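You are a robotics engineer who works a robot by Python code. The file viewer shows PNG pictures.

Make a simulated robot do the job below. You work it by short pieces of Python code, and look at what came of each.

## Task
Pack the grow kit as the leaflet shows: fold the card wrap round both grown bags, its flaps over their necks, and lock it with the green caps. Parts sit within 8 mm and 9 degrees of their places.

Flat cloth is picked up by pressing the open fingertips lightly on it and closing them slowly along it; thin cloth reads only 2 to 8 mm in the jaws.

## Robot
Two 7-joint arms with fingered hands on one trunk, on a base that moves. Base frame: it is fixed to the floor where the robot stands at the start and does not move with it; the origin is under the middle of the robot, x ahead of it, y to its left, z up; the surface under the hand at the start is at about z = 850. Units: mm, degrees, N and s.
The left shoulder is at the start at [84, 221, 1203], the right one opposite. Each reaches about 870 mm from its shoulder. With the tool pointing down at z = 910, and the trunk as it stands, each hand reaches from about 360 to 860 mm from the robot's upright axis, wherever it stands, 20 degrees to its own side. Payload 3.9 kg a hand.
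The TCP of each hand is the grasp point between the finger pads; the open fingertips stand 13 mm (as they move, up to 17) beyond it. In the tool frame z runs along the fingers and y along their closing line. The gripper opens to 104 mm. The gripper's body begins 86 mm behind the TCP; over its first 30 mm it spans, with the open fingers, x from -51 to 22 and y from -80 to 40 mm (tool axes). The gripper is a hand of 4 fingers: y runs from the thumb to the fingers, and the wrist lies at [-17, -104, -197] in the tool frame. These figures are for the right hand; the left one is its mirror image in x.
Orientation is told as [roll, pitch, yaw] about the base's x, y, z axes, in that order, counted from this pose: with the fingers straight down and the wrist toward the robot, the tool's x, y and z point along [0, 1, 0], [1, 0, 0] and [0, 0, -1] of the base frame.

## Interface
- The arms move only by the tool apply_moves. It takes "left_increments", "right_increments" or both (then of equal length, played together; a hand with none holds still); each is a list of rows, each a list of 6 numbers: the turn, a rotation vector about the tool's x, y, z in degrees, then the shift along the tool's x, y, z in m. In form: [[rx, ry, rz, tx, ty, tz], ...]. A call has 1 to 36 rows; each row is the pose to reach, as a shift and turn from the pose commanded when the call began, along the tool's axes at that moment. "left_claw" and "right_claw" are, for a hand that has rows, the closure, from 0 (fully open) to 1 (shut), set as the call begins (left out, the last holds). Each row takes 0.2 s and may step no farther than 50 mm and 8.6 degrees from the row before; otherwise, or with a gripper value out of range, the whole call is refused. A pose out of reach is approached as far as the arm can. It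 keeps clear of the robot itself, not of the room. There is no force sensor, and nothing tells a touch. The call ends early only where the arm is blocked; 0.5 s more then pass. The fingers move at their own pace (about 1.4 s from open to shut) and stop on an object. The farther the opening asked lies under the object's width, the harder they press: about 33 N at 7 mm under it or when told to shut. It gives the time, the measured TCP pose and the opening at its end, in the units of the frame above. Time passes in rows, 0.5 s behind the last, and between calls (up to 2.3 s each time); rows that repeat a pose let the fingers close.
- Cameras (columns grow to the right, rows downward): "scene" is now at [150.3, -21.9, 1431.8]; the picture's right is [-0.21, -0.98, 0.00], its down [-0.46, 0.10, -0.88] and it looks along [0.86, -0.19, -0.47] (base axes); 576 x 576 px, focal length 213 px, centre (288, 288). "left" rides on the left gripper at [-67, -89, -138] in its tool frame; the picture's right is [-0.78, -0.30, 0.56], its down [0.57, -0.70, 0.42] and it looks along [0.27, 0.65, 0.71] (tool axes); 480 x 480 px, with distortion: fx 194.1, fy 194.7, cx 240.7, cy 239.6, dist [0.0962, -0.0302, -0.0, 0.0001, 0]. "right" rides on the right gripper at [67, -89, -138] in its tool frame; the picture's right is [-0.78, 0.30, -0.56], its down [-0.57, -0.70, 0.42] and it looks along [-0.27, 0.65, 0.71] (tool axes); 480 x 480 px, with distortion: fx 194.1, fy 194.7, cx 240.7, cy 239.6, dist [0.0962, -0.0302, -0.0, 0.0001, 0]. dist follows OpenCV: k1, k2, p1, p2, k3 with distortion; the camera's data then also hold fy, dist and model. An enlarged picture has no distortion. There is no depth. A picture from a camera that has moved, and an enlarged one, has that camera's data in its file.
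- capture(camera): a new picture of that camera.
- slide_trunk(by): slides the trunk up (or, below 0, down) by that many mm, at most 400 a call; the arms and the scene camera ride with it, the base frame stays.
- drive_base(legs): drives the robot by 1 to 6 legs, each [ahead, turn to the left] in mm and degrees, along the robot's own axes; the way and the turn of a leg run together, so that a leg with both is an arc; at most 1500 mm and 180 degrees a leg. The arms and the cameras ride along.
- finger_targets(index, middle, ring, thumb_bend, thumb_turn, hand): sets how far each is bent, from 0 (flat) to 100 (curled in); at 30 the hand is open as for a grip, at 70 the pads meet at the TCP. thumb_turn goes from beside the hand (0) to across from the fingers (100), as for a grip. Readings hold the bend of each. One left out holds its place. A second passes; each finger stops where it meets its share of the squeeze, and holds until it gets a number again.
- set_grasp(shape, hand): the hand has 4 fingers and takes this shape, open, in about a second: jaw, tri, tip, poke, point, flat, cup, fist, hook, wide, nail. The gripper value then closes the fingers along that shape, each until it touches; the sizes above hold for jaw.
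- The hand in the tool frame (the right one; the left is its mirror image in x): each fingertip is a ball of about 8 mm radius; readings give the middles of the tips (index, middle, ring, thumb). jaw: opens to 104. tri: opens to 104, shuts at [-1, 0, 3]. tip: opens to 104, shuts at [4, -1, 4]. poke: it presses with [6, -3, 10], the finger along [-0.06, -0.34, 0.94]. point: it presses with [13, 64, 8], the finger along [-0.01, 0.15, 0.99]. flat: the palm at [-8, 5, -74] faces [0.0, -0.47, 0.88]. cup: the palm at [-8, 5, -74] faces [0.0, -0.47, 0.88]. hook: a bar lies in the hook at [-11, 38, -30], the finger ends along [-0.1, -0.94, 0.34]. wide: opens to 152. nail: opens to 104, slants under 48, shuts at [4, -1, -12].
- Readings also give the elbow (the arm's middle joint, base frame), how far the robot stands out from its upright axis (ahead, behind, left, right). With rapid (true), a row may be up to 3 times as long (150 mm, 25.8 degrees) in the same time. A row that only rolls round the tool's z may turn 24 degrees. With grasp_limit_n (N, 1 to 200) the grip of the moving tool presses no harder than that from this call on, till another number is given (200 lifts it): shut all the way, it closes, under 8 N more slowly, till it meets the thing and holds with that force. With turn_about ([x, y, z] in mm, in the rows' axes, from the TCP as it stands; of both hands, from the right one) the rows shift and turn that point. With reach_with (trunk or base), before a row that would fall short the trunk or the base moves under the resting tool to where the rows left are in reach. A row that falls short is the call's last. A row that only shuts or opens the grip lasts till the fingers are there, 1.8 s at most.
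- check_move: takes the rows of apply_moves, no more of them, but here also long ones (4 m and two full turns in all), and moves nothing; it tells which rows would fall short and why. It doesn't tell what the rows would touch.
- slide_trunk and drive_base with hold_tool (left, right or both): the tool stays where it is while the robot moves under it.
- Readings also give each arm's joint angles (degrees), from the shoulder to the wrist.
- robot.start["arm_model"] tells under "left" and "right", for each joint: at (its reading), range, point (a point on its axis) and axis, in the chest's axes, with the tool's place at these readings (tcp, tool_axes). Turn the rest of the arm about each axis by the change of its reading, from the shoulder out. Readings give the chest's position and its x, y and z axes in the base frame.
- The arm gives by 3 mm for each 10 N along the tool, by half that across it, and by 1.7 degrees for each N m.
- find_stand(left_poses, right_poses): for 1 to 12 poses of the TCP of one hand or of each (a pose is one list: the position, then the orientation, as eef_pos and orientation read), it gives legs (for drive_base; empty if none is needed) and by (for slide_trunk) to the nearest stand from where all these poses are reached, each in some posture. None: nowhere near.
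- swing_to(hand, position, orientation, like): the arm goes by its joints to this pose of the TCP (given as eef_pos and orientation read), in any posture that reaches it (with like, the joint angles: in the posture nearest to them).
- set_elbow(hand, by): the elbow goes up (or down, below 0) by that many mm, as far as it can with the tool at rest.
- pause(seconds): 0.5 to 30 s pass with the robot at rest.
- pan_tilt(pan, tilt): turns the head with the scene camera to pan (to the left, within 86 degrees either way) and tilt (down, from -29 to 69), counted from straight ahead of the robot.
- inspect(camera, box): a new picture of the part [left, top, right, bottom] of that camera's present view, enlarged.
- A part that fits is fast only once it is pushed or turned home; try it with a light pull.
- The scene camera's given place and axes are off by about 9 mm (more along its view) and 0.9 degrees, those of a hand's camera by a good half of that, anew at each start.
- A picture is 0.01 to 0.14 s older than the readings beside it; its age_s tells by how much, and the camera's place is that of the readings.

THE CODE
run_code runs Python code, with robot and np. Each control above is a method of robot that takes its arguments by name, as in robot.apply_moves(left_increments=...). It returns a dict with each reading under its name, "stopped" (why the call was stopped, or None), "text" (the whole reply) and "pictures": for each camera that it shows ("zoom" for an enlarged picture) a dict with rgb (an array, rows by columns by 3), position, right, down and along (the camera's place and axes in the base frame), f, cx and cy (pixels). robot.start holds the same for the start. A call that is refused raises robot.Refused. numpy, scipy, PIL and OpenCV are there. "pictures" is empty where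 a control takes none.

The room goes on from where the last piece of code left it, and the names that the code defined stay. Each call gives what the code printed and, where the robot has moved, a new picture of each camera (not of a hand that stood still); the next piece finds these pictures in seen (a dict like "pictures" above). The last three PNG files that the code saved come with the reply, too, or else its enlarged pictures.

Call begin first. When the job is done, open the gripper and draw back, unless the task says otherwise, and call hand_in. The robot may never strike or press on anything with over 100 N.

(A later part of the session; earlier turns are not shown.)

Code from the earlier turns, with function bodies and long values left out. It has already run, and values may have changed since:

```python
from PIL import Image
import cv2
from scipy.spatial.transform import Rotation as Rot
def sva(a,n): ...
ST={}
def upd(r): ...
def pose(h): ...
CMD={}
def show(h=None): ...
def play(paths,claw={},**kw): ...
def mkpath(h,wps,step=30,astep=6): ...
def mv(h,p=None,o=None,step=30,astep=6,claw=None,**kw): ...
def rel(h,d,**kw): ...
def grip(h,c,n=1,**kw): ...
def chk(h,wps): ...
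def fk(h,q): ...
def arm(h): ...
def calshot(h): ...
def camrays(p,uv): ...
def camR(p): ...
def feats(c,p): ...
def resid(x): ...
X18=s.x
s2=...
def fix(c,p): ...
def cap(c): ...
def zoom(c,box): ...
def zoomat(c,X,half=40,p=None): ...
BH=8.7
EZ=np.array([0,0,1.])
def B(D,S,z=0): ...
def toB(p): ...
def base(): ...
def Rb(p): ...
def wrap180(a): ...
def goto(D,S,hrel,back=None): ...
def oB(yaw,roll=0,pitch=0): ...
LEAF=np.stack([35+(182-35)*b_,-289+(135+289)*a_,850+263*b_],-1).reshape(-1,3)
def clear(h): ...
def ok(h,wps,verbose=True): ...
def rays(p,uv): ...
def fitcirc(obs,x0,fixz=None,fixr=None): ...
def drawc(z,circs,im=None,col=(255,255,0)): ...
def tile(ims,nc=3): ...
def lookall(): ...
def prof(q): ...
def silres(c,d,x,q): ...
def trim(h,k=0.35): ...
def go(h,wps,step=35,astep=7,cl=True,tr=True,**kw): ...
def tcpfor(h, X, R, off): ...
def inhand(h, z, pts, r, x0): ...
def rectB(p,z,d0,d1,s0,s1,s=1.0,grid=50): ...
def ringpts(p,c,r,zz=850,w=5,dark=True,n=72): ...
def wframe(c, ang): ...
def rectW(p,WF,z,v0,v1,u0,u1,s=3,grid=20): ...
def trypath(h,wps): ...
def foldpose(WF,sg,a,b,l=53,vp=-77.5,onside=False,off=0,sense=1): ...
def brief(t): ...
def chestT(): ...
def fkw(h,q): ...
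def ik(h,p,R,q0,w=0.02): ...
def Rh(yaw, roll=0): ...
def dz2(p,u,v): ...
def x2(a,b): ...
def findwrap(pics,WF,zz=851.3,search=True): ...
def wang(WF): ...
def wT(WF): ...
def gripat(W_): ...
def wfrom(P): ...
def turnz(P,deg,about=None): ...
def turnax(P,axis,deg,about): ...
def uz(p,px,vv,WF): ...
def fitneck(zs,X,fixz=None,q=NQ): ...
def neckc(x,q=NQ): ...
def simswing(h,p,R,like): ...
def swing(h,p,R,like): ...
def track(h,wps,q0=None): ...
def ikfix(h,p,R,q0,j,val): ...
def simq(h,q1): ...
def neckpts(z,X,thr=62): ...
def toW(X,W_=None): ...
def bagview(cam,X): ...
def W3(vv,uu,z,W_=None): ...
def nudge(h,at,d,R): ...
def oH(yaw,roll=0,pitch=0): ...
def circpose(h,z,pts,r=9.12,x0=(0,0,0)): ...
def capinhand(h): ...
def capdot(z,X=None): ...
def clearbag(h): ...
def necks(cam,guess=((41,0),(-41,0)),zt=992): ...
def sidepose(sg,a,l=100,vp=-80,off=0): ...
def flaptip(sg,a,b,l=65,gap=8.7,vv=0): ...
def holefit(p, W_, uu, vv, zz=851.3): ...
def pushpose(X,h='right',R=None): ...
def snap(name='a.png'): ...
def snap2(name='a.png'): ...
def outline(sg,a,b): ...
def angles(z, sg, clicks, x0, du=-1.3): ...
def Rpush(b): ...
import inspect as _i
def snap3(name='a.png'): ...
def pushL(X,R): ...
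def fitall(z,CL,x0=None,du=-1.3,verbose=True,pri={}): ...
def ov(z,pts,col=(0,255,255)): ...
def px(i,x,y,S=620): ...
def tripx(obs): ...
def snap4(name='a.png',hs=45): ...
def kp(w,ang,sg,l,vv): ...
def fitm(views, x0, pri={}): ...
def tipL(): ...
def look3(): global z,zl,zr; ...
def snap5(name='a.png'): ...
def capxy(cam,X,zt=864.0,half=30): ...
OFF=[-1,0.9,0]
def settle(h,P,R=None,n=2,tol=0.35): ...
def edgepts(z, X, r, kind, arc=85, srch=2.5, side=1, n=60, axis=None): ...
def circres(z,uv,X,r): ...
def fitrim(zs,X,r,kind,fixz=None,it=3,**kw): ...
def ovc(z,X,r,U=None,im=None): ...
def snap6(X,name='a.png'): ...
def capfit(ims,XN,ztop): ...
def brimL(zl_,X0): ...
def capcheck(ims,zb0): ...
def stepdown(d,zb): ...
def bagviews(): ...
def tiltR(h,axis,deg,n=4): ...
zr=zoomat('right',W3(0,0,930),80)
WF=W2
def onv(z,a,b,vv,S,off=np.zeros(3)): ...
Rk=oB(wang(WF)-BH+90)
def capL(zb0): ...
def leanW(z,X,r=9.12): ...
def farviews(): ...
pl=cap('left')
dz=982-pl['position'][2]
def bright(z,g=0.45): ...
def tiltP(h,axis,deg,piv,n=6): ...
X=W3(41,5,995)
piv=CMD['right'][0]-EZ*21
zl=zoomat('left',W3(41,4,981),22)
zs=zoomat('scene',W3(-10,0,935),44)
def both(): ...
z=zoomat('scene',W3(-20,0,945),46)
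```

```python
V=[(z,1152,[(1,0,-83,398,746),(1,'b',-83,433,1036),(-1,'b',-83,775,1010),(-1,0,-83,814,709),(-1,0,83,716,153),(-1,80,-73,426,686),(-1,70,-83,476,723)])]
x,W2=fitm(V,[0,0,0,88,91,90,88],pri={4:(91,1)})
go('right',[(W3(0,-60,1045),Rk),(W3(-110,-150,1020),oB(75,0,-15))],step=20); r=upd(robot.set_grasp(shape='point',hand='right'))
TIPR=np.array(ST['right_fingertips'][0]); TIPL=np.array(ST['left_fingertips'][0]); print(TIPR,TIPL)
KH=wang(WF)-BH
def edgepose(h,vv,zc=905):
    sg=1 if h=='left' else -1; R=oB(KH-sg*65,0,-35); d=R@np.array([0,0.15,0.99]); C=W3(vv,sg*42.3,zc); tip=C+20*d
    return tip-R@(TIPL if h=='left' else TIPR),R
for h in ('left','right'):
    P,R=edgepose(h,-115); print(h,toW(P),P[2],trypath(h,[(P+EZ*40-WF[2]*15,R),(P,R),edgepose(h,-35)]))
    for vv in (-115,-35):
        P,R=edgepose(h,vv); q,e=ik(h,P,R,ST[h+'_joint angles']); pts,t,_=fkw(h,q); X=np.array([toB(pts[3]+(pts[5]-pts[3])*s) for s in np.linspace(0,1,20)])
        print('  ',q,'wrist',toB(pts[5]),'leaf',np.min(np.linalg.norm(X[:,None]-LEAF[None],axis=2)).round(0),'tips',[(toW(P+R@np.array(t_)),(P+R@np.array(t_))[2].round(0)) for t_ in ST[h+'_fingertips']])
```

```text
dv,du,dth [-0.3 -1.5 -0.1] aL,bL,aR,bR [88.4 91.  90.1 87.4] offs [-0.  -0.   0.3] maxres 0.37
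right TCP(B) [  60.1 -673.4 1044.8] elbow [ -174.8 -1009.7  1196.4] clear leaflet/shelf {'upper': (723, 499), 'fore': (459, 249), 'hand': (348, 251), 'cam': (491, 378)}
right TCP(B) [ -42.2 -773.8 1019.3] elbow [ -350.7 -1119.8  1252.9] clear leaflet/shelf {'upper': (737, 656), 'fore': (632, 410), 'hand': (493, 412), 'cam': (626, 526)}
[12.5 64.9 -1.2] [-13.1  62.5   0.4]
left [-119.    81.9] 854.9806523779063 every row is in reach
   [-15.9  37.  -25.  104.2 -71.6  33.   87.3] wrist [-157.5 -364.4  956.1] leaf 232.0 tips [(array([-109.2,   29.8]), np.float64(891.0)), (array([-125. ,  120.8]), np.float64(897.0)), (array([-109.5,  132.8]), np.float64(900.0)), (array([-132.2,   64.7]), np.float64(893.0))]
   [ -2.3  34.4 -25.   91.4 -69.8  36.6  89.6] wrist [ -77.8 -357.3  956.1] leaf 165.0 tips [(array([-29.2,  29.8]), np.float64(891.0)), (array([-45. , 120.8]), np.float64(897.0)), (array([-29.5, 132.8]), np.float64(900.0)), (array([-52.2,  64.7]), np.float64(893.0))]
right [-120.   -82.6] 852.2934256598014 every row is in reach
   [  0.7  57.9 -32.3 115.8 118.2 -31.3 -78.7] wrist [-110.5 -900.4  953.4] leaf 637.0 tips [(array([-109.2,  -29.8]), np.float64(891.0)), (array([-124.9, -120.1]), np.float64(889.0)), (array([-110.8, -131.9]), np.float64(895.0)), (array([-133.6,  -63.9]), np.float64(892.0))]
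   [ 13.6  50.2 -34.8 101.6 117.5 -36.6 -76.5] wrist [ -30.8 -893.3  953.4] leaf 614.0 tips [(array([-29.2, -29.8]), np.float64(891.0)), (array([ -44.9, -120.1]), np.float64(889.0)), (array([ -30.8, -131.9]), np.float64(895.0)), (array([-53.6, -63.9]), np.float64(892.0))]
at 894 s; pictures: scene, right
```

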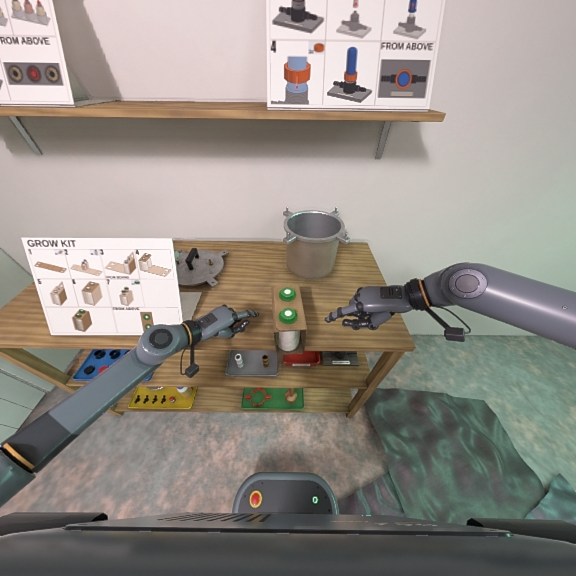

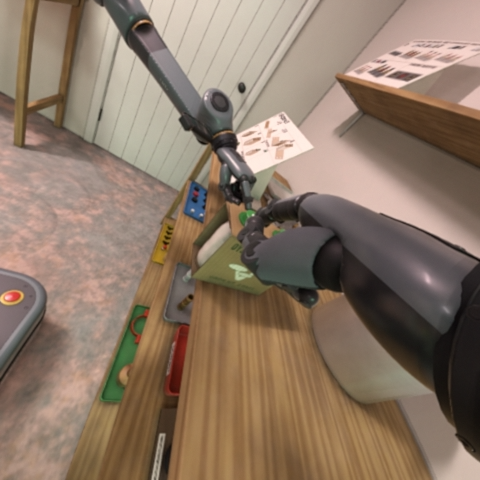

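```python
ZP=920
P,R=edgepose('left',-115,ZP); go('left',[(W3(-140,150,925),R),(P-WF[2]*10+EZ*10,R),(P,R)],step=18)
P,R=edgepose('right',-115,ZP); go('right',[(P+EZ*50-WF[2]*20-WF[1]*25,R),(P,R)],step=18)
def tipH(h): p,R=pose(h); return p+R@np.array(ST[h+'_fingertips'][0])
for h in ('left','right'): print(h,toW(tipH(h)),tipH(h)[2])
ims=[zoomat('scene',W3(-85,0,910),36),zoomat('left',W3(-95,40,915),80),zoomat('right',W3(-95,-40,915),80)]
sva(tile([cv2.resize(i['rgb'],(640,640),interpolation=cv2.INTER_CUBIC) for i in ims]),'a.png')
```

```text
left TCP(B) [ -98.2 -476.3  924.3] elbow [-505.3 -184.7 1065.2] clear leaflet/shelf {'upper': (520, 722), 'fore': (225, 590), 'hand': (194, 553), 'cam': (288, 680)}
left TCP(B) [ -82.1 -544.4  880.2] elbow [-467.1 -208.9 1029. ] clear leaflet/shelf {'upper': (473, 719), 'fore': (199, 601), 'hand': (196, 570), 'cam': (285, 692)}
left TCP(B) [ -72.1 -544.9  870.9] elbow [-460.5 -214.2 1023.5] clear leaflet/shelf {'upper': (464, 719), 'fore': (187, 599), 'hand': (185, 569), 'cam': (274, 690)}
right TCP(B) [ -77.  -738.3  919.1] elbow [ -405.8 -1106.4  1145.8] clear leaflet/shelf {'upper': (742, 720), 'fore': (628, 548), 'hand': (480, 533), 'cam': (601, 650)}
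right TCP(B) [ -60.1 -708.7  867.6] elbow [ -381.1 -1084.3  1102.7] clear leaflet/shelf {'upper': (741, 717), 'fore': (587, 567), 'hand': (440, 556), 'cam': (559, 667)}
left [-109.3   28.7] 905.5292748769929
right [-110.4  -31.2] 903.8417882553387
at 901 s; pictures: scene, right, left, a.png
```

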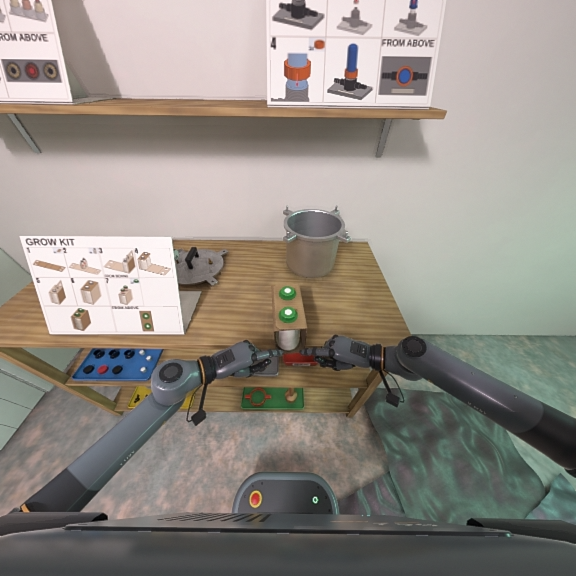

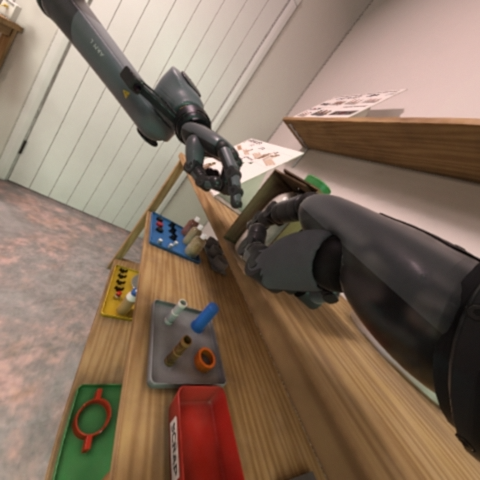

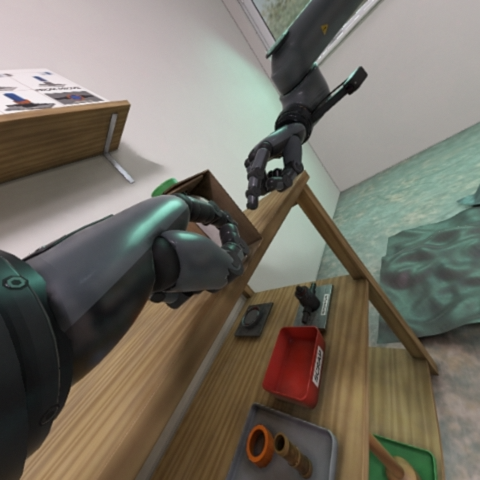

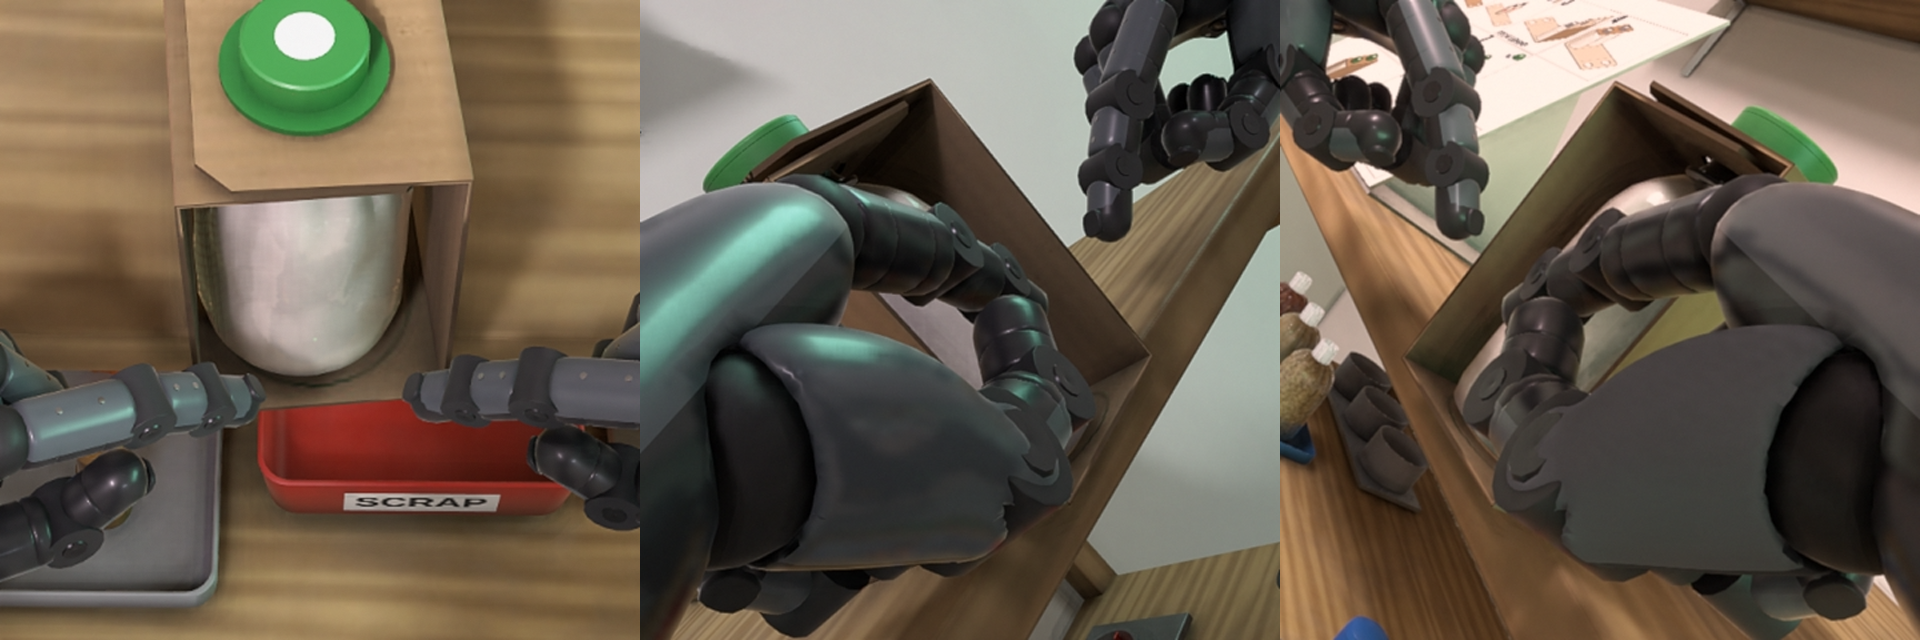

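```python
def pushkit(dl,dr,step=1.5):
    n=int(np.ceil(max(abs(dl),abs(dr))/step))
    play({h:[(CMD[h][0]+WF[2]*d*t,CMD[h][1]) for t in np.linspace(0,1,n+1)[1:]] for h,d in (('left',dl),('right',dr))})
    for h in ('left','right'): print(h,toW(tipH(h)),tipH(h)[2].round(1),'err',pose(h)[0]-CMD[h][0])
pushkit(16,16,4); pushkit(18,18,1.2)
z=zoomat('scene',W3(-20,0,945),46); sva(cv2.resize(z['rgb'],(1000,1000),interpolation=cv2.INTER_CUBIC),'a.png')
for nm,X in (('far',W3(52,0,992)),('near',W3(-28,3,992))): print(nm,leanW(zoomat('scene',X,8),X))
```

```text
left [-94.   29.6] 904.5 err [-1.1 -0.2 -1.3]
right [-92.1 -30.7] 902.2 err [ 1.4  0.6 -1.4]
left [-74.2  29.4] 906.7 err [0.9 0.1 0.9]
right [-76.9 -30.9] 903.8 err [-0.9 -0.2  0.2]
far (array([52.5, -3.8]), np.float64(989.9), 'top leans (v,u) deg', array([0.1, 0.1]), 120)
near (array([-26.7,   2.5]), np.float64(989.1), 'top leans (v,u) deg', array([-0.2,  0.1]), 120)
at 907 s; pictures: scene, right, left, a.png
```

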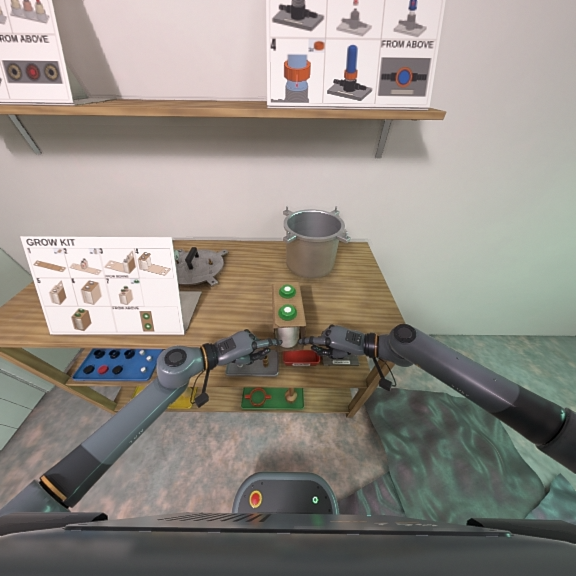

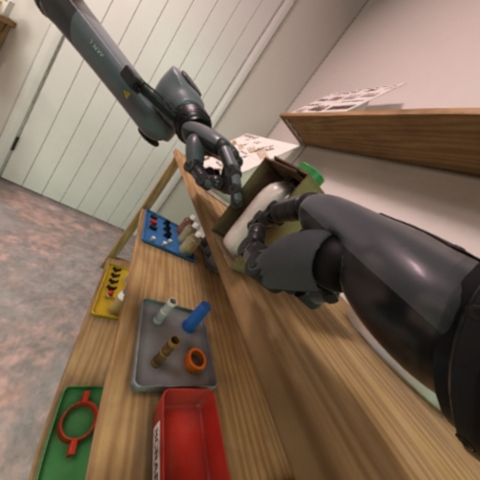

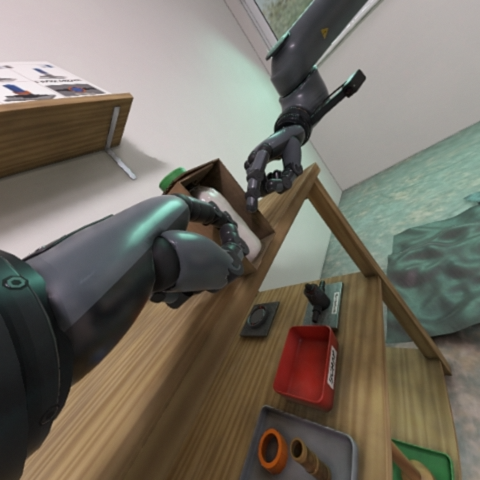

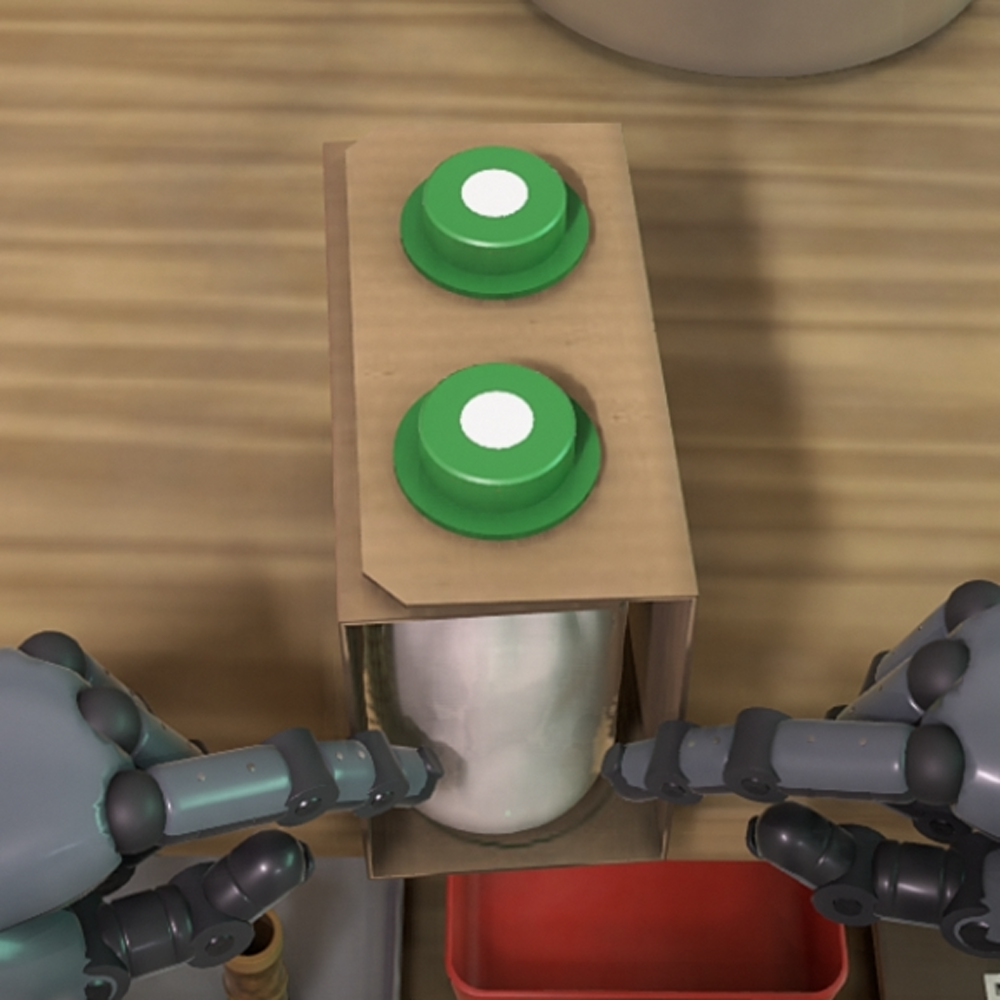

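```python
pushkit(48,43,1.5)
z=zoomat('scene',W3(30,0,945),46); sva(cv2.resize(z['rgb'],(1000,1000),interpolation=cv2.INTER_CUBIC),'b.png')
pushkit(-12,-12,3); pushkit(-50,-50,12)
play({h:mkpath(h,[(CMD[h][0]+WF[1]*s*70-WF[2]*20+EZ*50,None)],step=15) for h,s in (('left',1),('right',-1))})
z=zoomat('scene',W3(30,0,945),42); sva(cv2.resize(z['rgb'],(1152,1152),interpolation=cv2.INTER_CUBIC),'a.png')
```

```text
left [-27.3  29. ] 905.8 err [-0.1 -0.6 -0. ]
right [-32.2 -30.4] 901.5 err [ 0.6  0.7 -2.1]
left [-40.3  29.5] 905.8 err [-1.1 -0.2 -1.3]
right [-44.4 -30.3] 901.7 err [ 0.2  0.7 -1.9]
left [-89.5  31.1] 905.4 err [-0.8  1.5 -1.7]
right [-94.2 -32. ] 903.4 err [ 0.8 -0.9 -0.2]
at 918 s; pictures: scene, right, left, b.png, a.png
```

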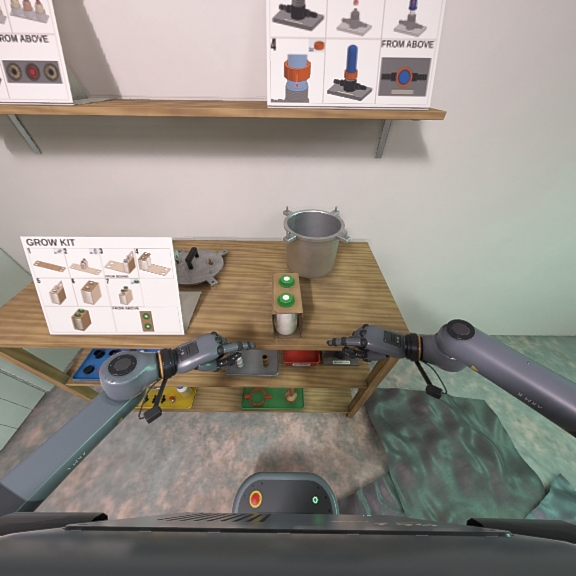

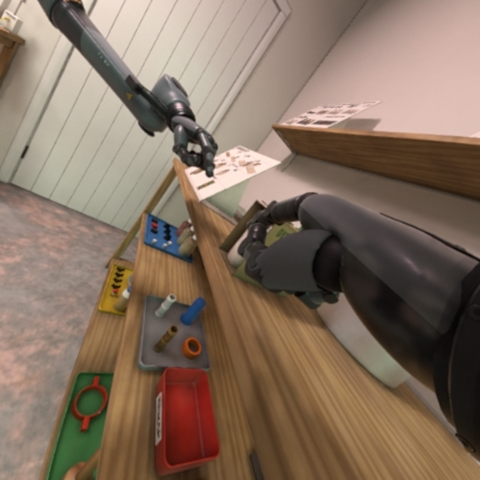

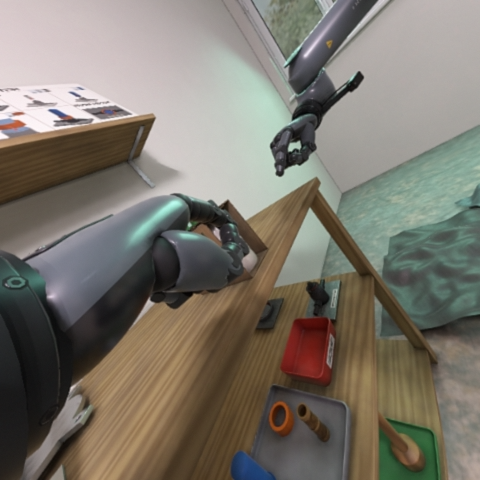

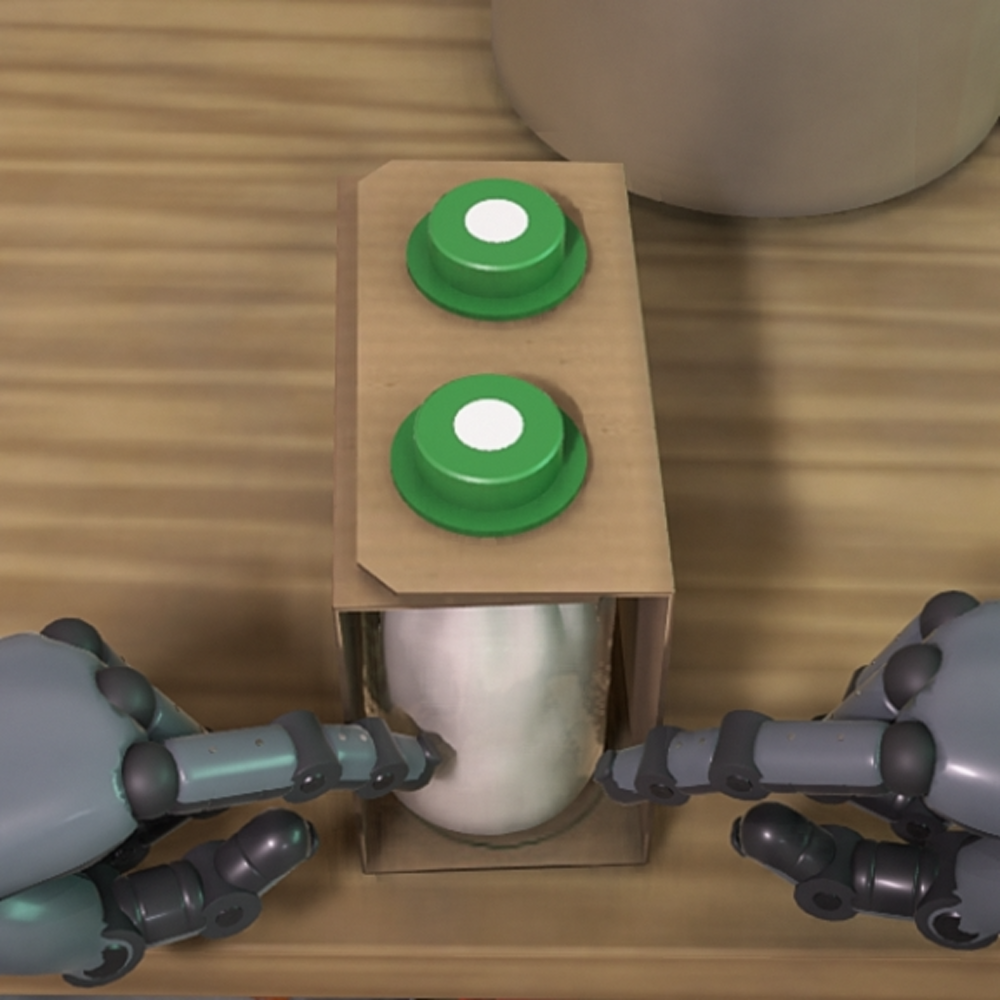

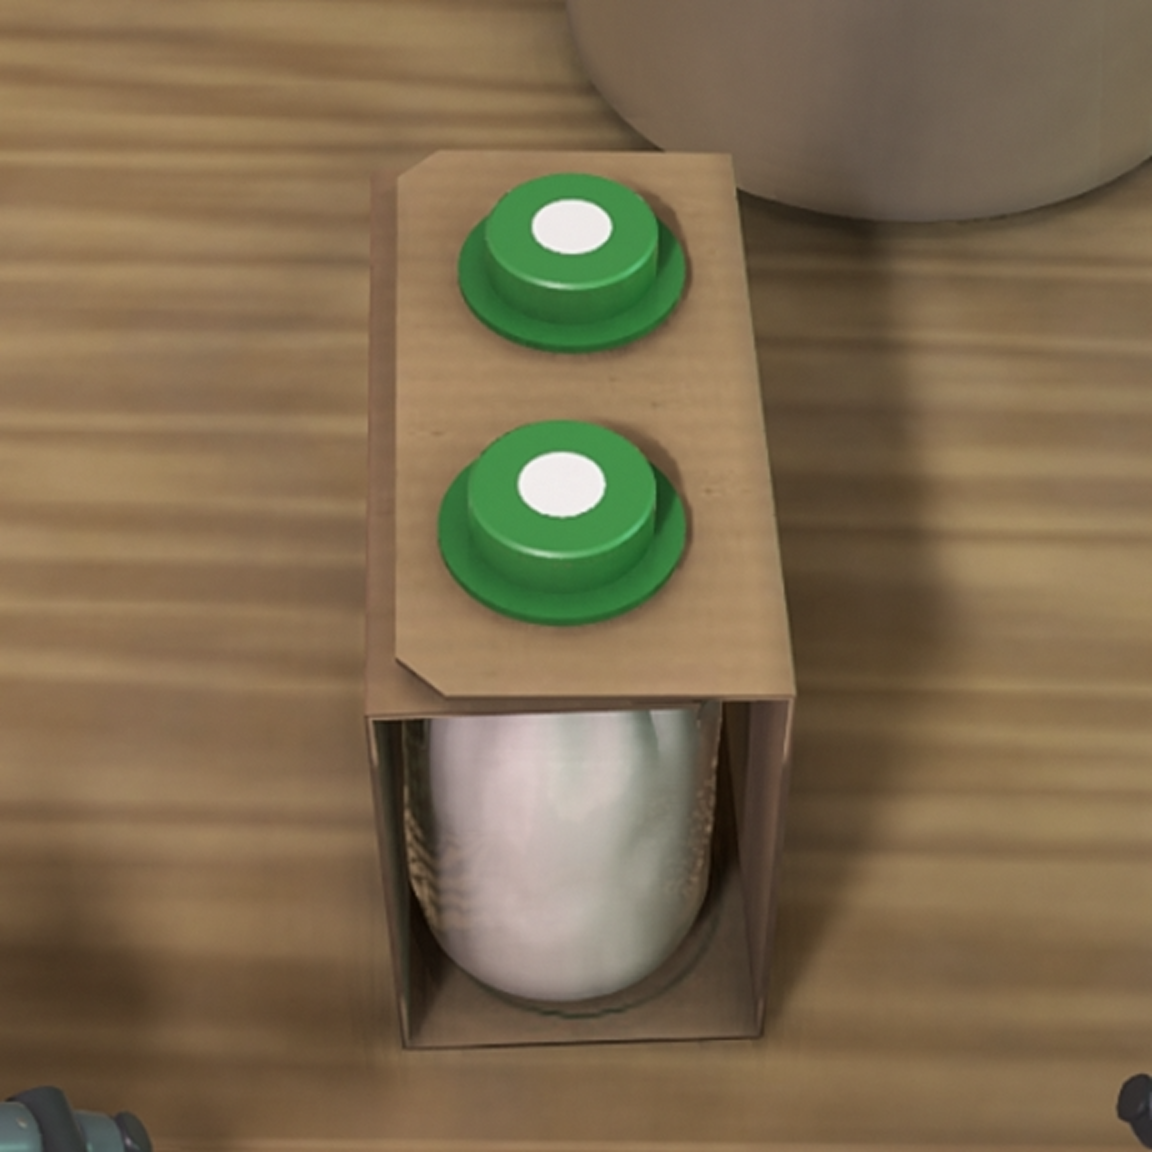

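```python
WF=wframe(WF[0]+WF[2]*54,wang(WF)-3)
V=[(z,1152,[(1,0,-83,367,717),(1,0,83,371,174),(1,'b',-83,405,1047),(-1,'b',-83,761,1035),(-1,0,-83,794,695),(-1,0,83,732,155),(-1,80,-73,397,658),(-1,70,-83,446,695),(-1,80,73,398,177),(-1,70,83,438,151)])]
x,W2=fitm(V,[0,0,0,88,91,90,88],pri={4:(91,1)}); WF=W2; off=x[7:10]; print(toB(WF[0]),wang(WF)-BH)
for nm,X in (('far',W3(41,0,992)),('near',W3(-40,3,992))):
    zz=zoomat('scene',X,8); c,e=fitcirc([(zz,capdot(zz,X))],[*X,9.05],fixz=992.5+off[2]); print(nm,toW(c[:3]-off),c[3].round(2),leanW(zz,X)[2:4])
r=upd(robot.pause(seconds=10))
for nm,X in (('far',W3(41,0,992)),('near',W3(-40,3,992))):
    zz=zoomat('scene',X,8); c,e=fitcirc([(zz,capdot(zz,X))],[*X,9.05],fixz=992.5+off[2]); print('after 10 s',nm,toW(c[:3]-off),c[3].round(2),leanW(zz,X)[2:4])
zz=zoom('scene',[15,200,195,380]); sva(cv2.resize(zz['rgb'],(1152,1152),interpolation=cv2.INTER_CUBIC),'a.png')
zz=zoom('scene',[55,262,165,345+27]); sva(cv2.resize(zz['rgb'],(1152,1152),interpolation=cv2.INTER_CUBIC),'b.png')
```

```text
dv,du,dth [ 0.6 -1.5  0.5] aL,bL,aR,bR [88.4 91.  90.  87. ] offs [ 0.   0.  -0.7] maxres 0.77
[ 107.7 -612.     0. ] 2.643535856314882
far [41.6 -1.7] 9.11 ('top leans (v,u) deg', array([-0.4,  0.1]))
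near [-37.6   3.7] 9.09 ('top leans (v,u) deg', array([-0.3,  0.1]))
after 10 s far [41.4 -1.6] 9.11 ('top leans (v,u) deg', array([-0.4,  0.1]))
after 10 s near [-37.9   3.8] 9.1 ('top leans (v,u) deg', array([-0.3, -0. ]))
at 928 s; pictures: scene, a.png, b.png
```

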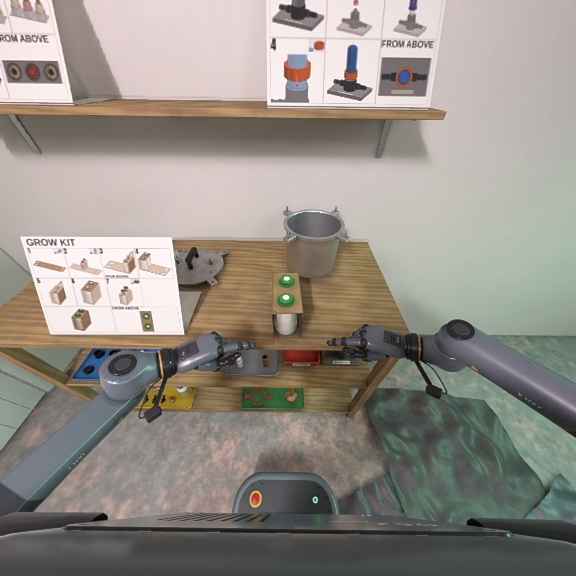

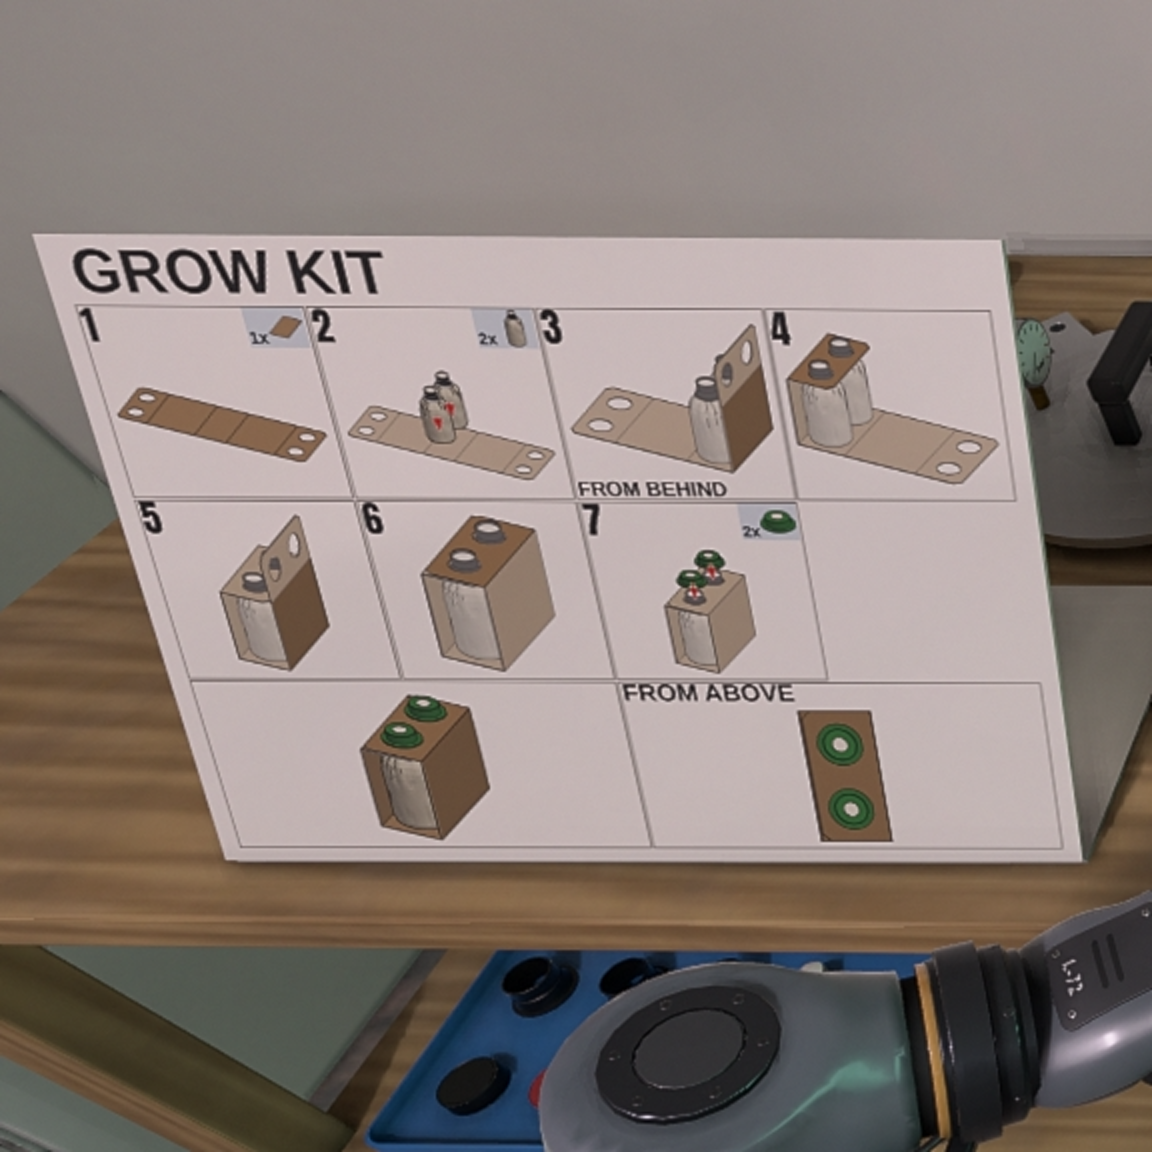

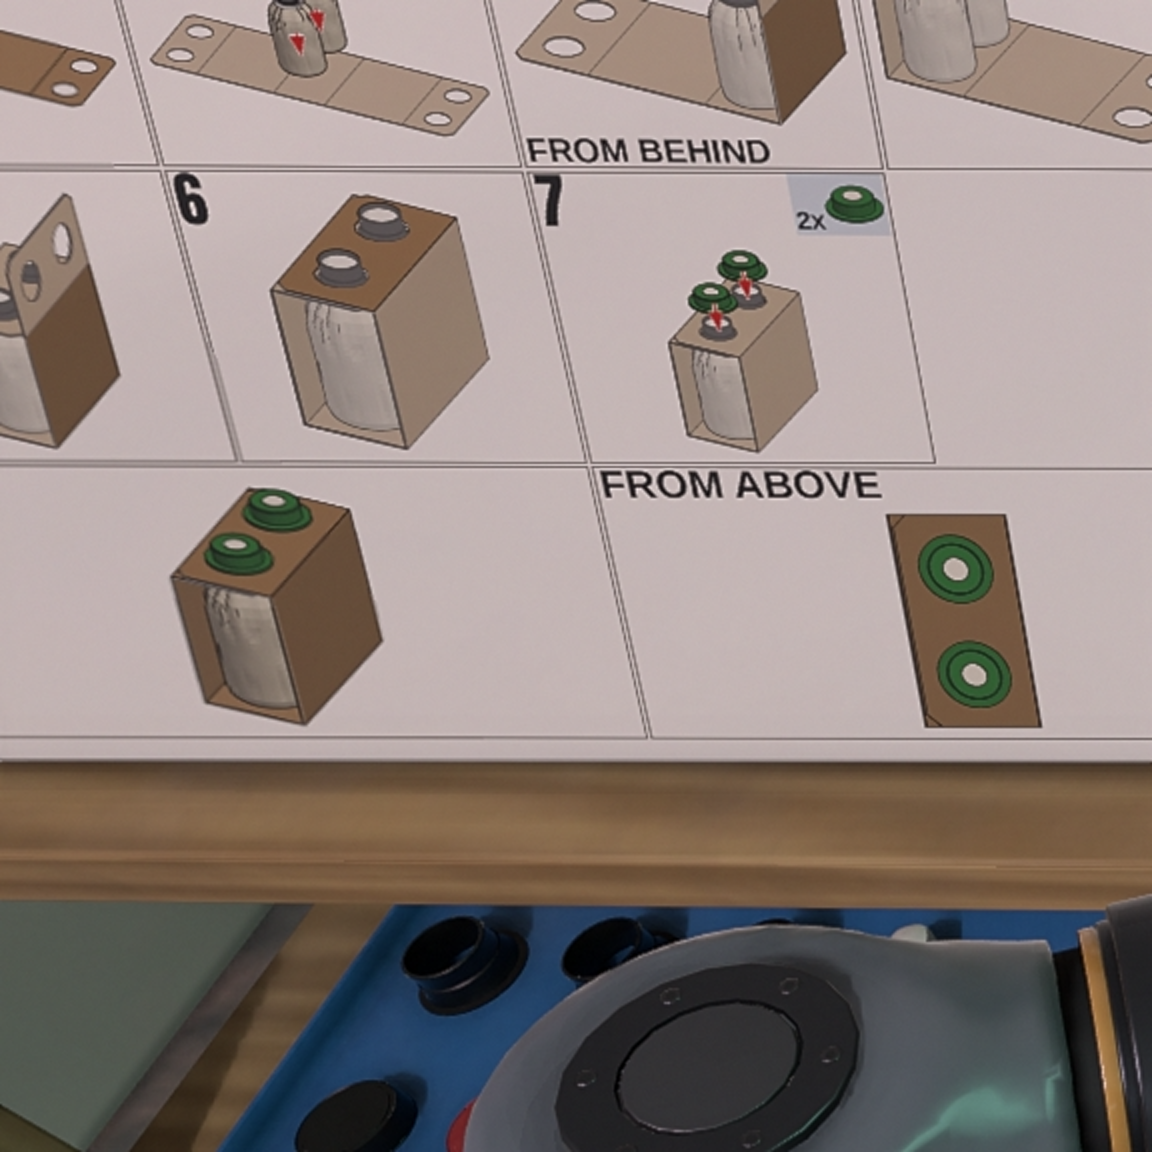

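```python
Rk=oB(wang(WF)-BH+90); XC=W3(-38.5,4.5,993)
go('left',[(W3(-110,160,925),oB(-50,0,-30)),(W3(-72,150,905),oB(-45,0,-30))],step=18)
go('right',[(W3(-110,-170,1020),oB(75,0,-15))],step=22); r=upd(robot.set_grasp(shape='tri',hand='right')); grip('right',0.47,grasp_limit_n=10)
go('right',[(W3(-40,-60,1045),Rk),(tcpfor('right',XC+EZ*32,Rk,OFF),Rk)],step=18); show('right')
print(leanW(zoomat('right',XC,24),XC)); print(leanW(zoomat('right',XC,30),XC))
```

```text
left TCP(B) [  -9.  -458.3  924.5] elbow [-429.3 -158.9 1072.6] clear leaflet/shelf {'upper': (454, 718), 'fore': (177, 527), 'hand': (133, 486), 'cam': (233, 608)}
left TCP(B) [  28.4 -465.5  903.5] elbow [-396.4 -169.5 1059.8] clear leaflet/shelf {'upper': (419, 714), 'fore': (145, 517), 'hand': (111, 478), 'cam': (208, 595)}
right TCP(B) [   7.6 -787.5 1017.9] elbow [ -320.2 -1110.9  1221.3] clear leaflet/shelf {'upper': (736, 632), 'fore': (629, 366), 'hand': (493, 368), 'cam': (621, 483)}
right TCP(B) [  71.5 -673.2 1045. ] elbow [ -170.7 -1006.9  1198.5] clear leaflet/shelf {'upper': (721, 494), 'fore': (459, 242), 'hand': (346, 244), 'cam': (485, 371)}
right TCP(B) [  67.9 -611.7 1024.1] elbow [-149.3 -971.3 1189.4] clear leaflet/shelf {'upper': (694, 477), 'fore': (395, 255), 'hand': (285, 257), 'cam': (426, 385)}
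right pos [ 607.5 -525.9 1024.1] ori [  0.1  -0.1 101.2] gap 53.9 err [ 0.  -1.  -0.6] elb [ 447.4 -915.  1190.5] q [ 62.6  44.5 -53.5  99.6  96.1 -68.2 -33.2]
Traceback (most recent call last):
  File "code197", line 5, in <module>
    print(leanW(zoomat('right',XC,24),XC)); print(leanW(zoomat('right',XC,30),XC))
                ~~~~~~^^^^^^^^^^^^^^^
  File "code16", line 10, in zoomat
    p=p or cap(c); u,v=proj(p,X); N=p['rgb'].shape[0]
           ~~~^^^
  File "code16", line 7, in cap
    def cap(c): return fix(c,robot.capture(camera=c)['pictures'][c])
                       ~~~^^^^^^^^^^^^^^^^^^^^^^^^^^^^^^^^^^^^^^^^^^
  File "code16", line 5, in fix
    v=XC[c];R=camR(p);q=dict(p);q['position']=np.array(p['position'])+R@v[3:];R2=R@Rot.from_rotvec(np.radians(v[:3])).as_matrix()
      ~~^^^
IndexError: only integers, slices (`:`), ellipsis (`...`), numpy.newaxis (`None`) and integer or boolean arrays are valid indices
at 939 s; pictures: scene, right, left
```

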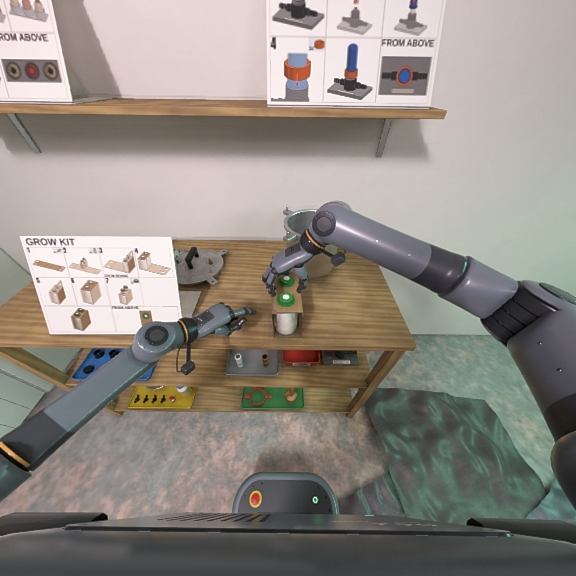

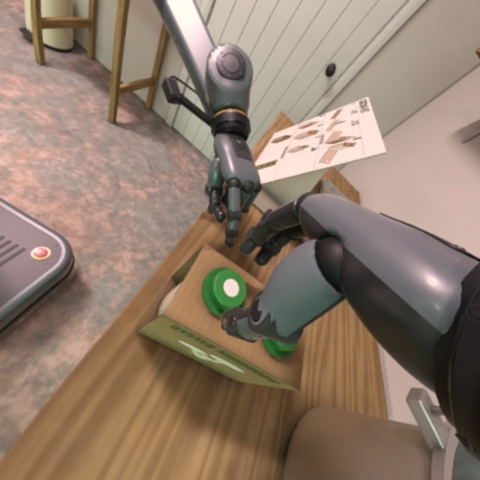

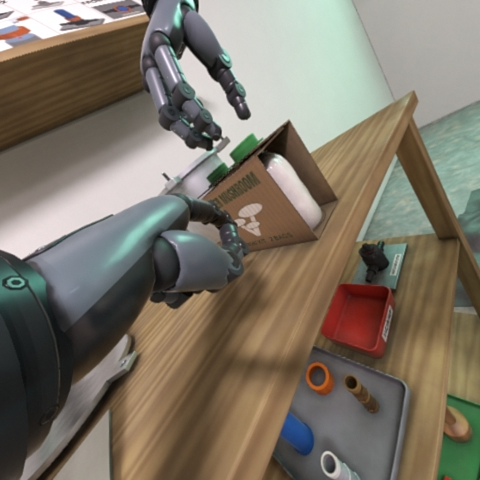

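```python
XCAP=XC.copy(); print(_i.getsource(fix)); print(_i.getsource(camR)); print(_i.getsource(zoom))
print([k for k in zz]); 
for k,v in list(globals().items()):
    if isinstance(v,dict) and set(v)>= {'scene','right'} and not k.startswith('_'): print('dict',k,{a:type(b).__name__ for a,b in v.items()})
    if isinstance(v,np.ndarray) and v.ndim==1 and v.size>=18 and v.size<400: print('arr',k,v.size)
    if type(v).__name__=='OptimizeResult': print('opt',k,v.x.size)
import os; print(sorted(os.listdir('.'))[-12:], len(os.listdir('.')))
```

```text
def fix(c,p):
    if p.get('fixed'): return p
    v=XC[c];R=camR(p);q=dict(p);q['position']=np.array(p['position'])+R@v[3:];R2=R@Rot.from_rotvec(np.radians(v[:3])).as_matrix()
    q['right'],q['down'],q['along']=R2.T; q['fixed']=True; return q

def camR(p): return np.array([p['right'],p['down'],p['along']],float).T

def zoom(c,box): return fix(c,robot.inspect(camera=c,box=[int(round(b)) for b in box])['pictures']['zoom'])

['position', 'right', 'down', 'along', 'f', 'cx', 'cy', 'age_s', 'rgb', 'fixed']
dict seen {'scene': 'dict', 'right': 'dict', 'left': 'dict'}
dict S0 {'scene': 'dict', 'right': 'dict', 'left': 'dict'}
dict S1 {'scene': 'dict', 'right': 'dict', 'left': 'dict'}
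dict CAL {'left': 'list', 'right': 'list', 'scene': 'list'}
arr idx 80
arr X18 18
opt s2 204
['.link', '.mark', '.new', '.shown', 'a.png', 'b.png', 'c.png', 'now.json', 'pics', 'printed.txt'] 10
at 939 s; pictures: none, as the robot has not moved
```

```python
import json,glob
np.set_printoptions(precision=3,suppress=True); print(X18.reshape(3,6)); print(s2.x[:18].reshape(3,6))
fs=sorted(glob.glob('pics/*zoom.png'),key=lambda f:int(os.path.basename(f).split('_')[0]))[-260:]
print(Image.open(fs[-1]).info)
def rawof(z):
    for f in fs[::-1]:
        im=Image.open(f)
        if im.size==z['rgb'].shape[1::-1] and np.array_equal(np.array(im.convert('RGB')),z['rgb']): return im.info
for nm,q in (('scene',zz),('left',zl),('right',zr)): print(nm,rawof(q),q['position'],q['right'],q['along'])
```

```text
[[ 0.124  0.632  0.228 -2.542  0.379 -2.441]
 [ 0.022 -0.024  0.062 -4.399 -2.275 -4.32 ]
 [ 0.006  0.167 -0.784 -3.183 13.351 11.1  ]]
[[ 0.104  0.447  0.349 -1.25  -0.565 -5.629]
 [ 0.05  -0.075  0.029 -3.227 -1.871 -4.434]
 [-0.02   0.093 -0.752 -1.151 12.933 10.08 ]]
{}
scene {} [ 201.954 -587.548 1440.824] [ 0.151 -0.988  0.01 ] [ 0.7    0.1   -0.707]
left {} [ 383.397 -361.339  981.56 ] [-0.45  -0.631 -0.632] [ 0.893 -0.336 -0.3  ]
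right {} [ 487.063 -651.347 1190.748] [ 0.675 -0.483  0.557] [ 0.689  0.142 -0.711]
at 939 s; pictures: none, as the robot has not moved
```

```python
cands={'X18':dict(zip(('left','right','scene'),X18.reshape(3,6))),'s2':dict(zip(('left','right','scene'),s2.x[:18].reshape(3,6)))}
raw=robot.capture(camera='scene')['pictures']['scene']
for nm,c in cands.items():
    XC=c; q=fix('scene',raw); print(nm,q['position']-zz['position'],q['right']-zz['right'],q['along']-zz['along'])
    X=XCAP; print('   right',leanW(zoomat('right',X,24),X)); print('   scene',leanW(zoomat('scene',X,8),X))
```

```text
X18 [ 0.231  2.173 -2.915] [-0.001 -0.     0.001] [ 0.001 -0.001  0.   ]
   right (array([-40.105,   6.695]), np.float64(992.8), 'top leans (v,u) deg', array([-0.271, -0.421]), 120)
   scene (array([-35.368,   4.885]), np.float64(989.2), 'top leans (v,u) deg', array([-0.257,  0.194]), 120)
s2 [ 0.1    0.1   -1.899] [ 0.  0. -0.] [0. 0. 0.]
   right (array([-39.069,   6.883]), np.float64(993.0), 'top leans (v,u) deg', array([-0.221, -0.407]), 120)
   scene (array([-36.058,   3.697]), np.float64(990.0), 'top leans (v,u) deg', array([-0.235,  0.152]), 120)
at 939 s; pictures: 1763_zoom.png, 1765_zoom.png, 1767_zoom.png
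```

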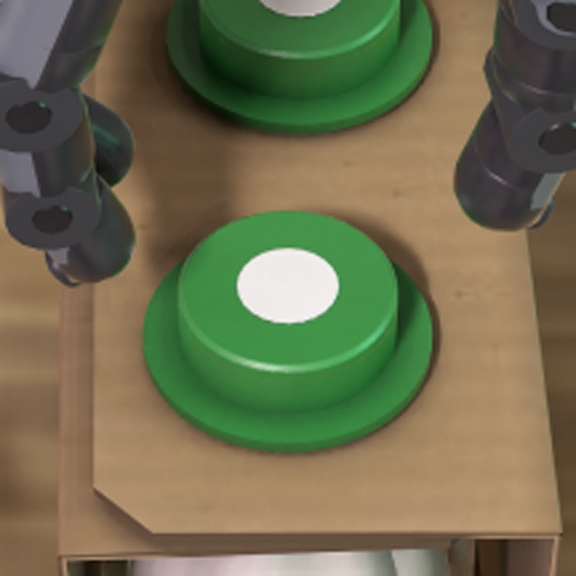

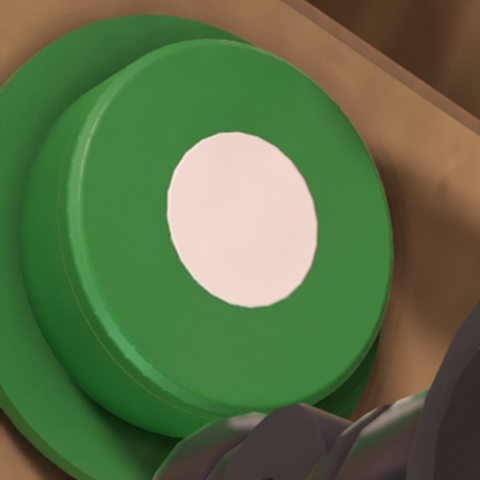

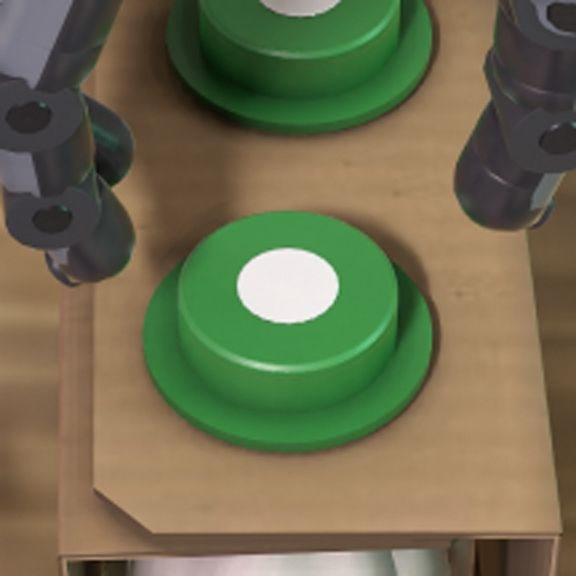

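```python
XC=cands['s2']; np.set_printoptions(precision=1,suppress=True)
XCAP=W3(-39.1,6.6,993); P=tcpfor('right',XCAP+EZ*1.6,Rk,[-0.3,0.3,0])
mv('right',P+EZ*8,Rk,step=5); mv('right',P,Rk,step=2); show('right'); print(toW(pose('right')[0]))
grip('right',1.0,grasp_limit_n=10); print(ST['right_finger_gap'],ST['right_fingertips']); print(leanW(zoomat('right',XCAP,24),XCAP))
rel('right',EZ*5.0,step=0.7); show('right'); print(leanW(zoomat('right',XCAP+EZ*3,24),XCAP+EZ*3))
def nearviews():
    zl=zoomat('left',W3(-39,5,981),24); zs=zoomat('scene',W3(-60,0,880),17); sva(tile([cv2.resize(i,(900,900),interpolation=cv2.INTER_CUBIC) for i in (bright(zl),zs['rgb'])],2),'a.png'); return zs
zs=nearviews()
```

```text
right pos [ 605.9 -521.5  994.9] ori [  0.1  -0.1 101.2] gap 53.9 err [-1.2  0.2  0.3] elb [ 445.2 -910.8 1178.4] q [ 60.5  43.  -55.2  98.5  93.8 -66.1 -34.4]
[-40.5   6.8]
34.1 [[9.1, 20.7, 3.3], [-11.2, 23.9, 3.8], [-30.6, -7.3, -54.6], [0.5, -29.4, 2.5]]
(array([-38.6,   4.9]), np.float64(994.4), 'top leans (v,u) deg', array([-0.3, -0.3]), 120)
right pos [ 606.7 -521.9  997.6] ori [  0.1   0.  101.3] gap 31.1 err [-0.4 -0.2 -2. ] elb [ 446.8 -913.2 1181.4] q [ 60.8  43.1 -54.9  98.5  94.  -66.5 -34.2]
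(array([-36.4,   6.8]), np.float64(996.7), 'top leans (v,u) deg', array([1.3, 0.2]), 120)
at 946 s; pictures: scene, right, a.png
```

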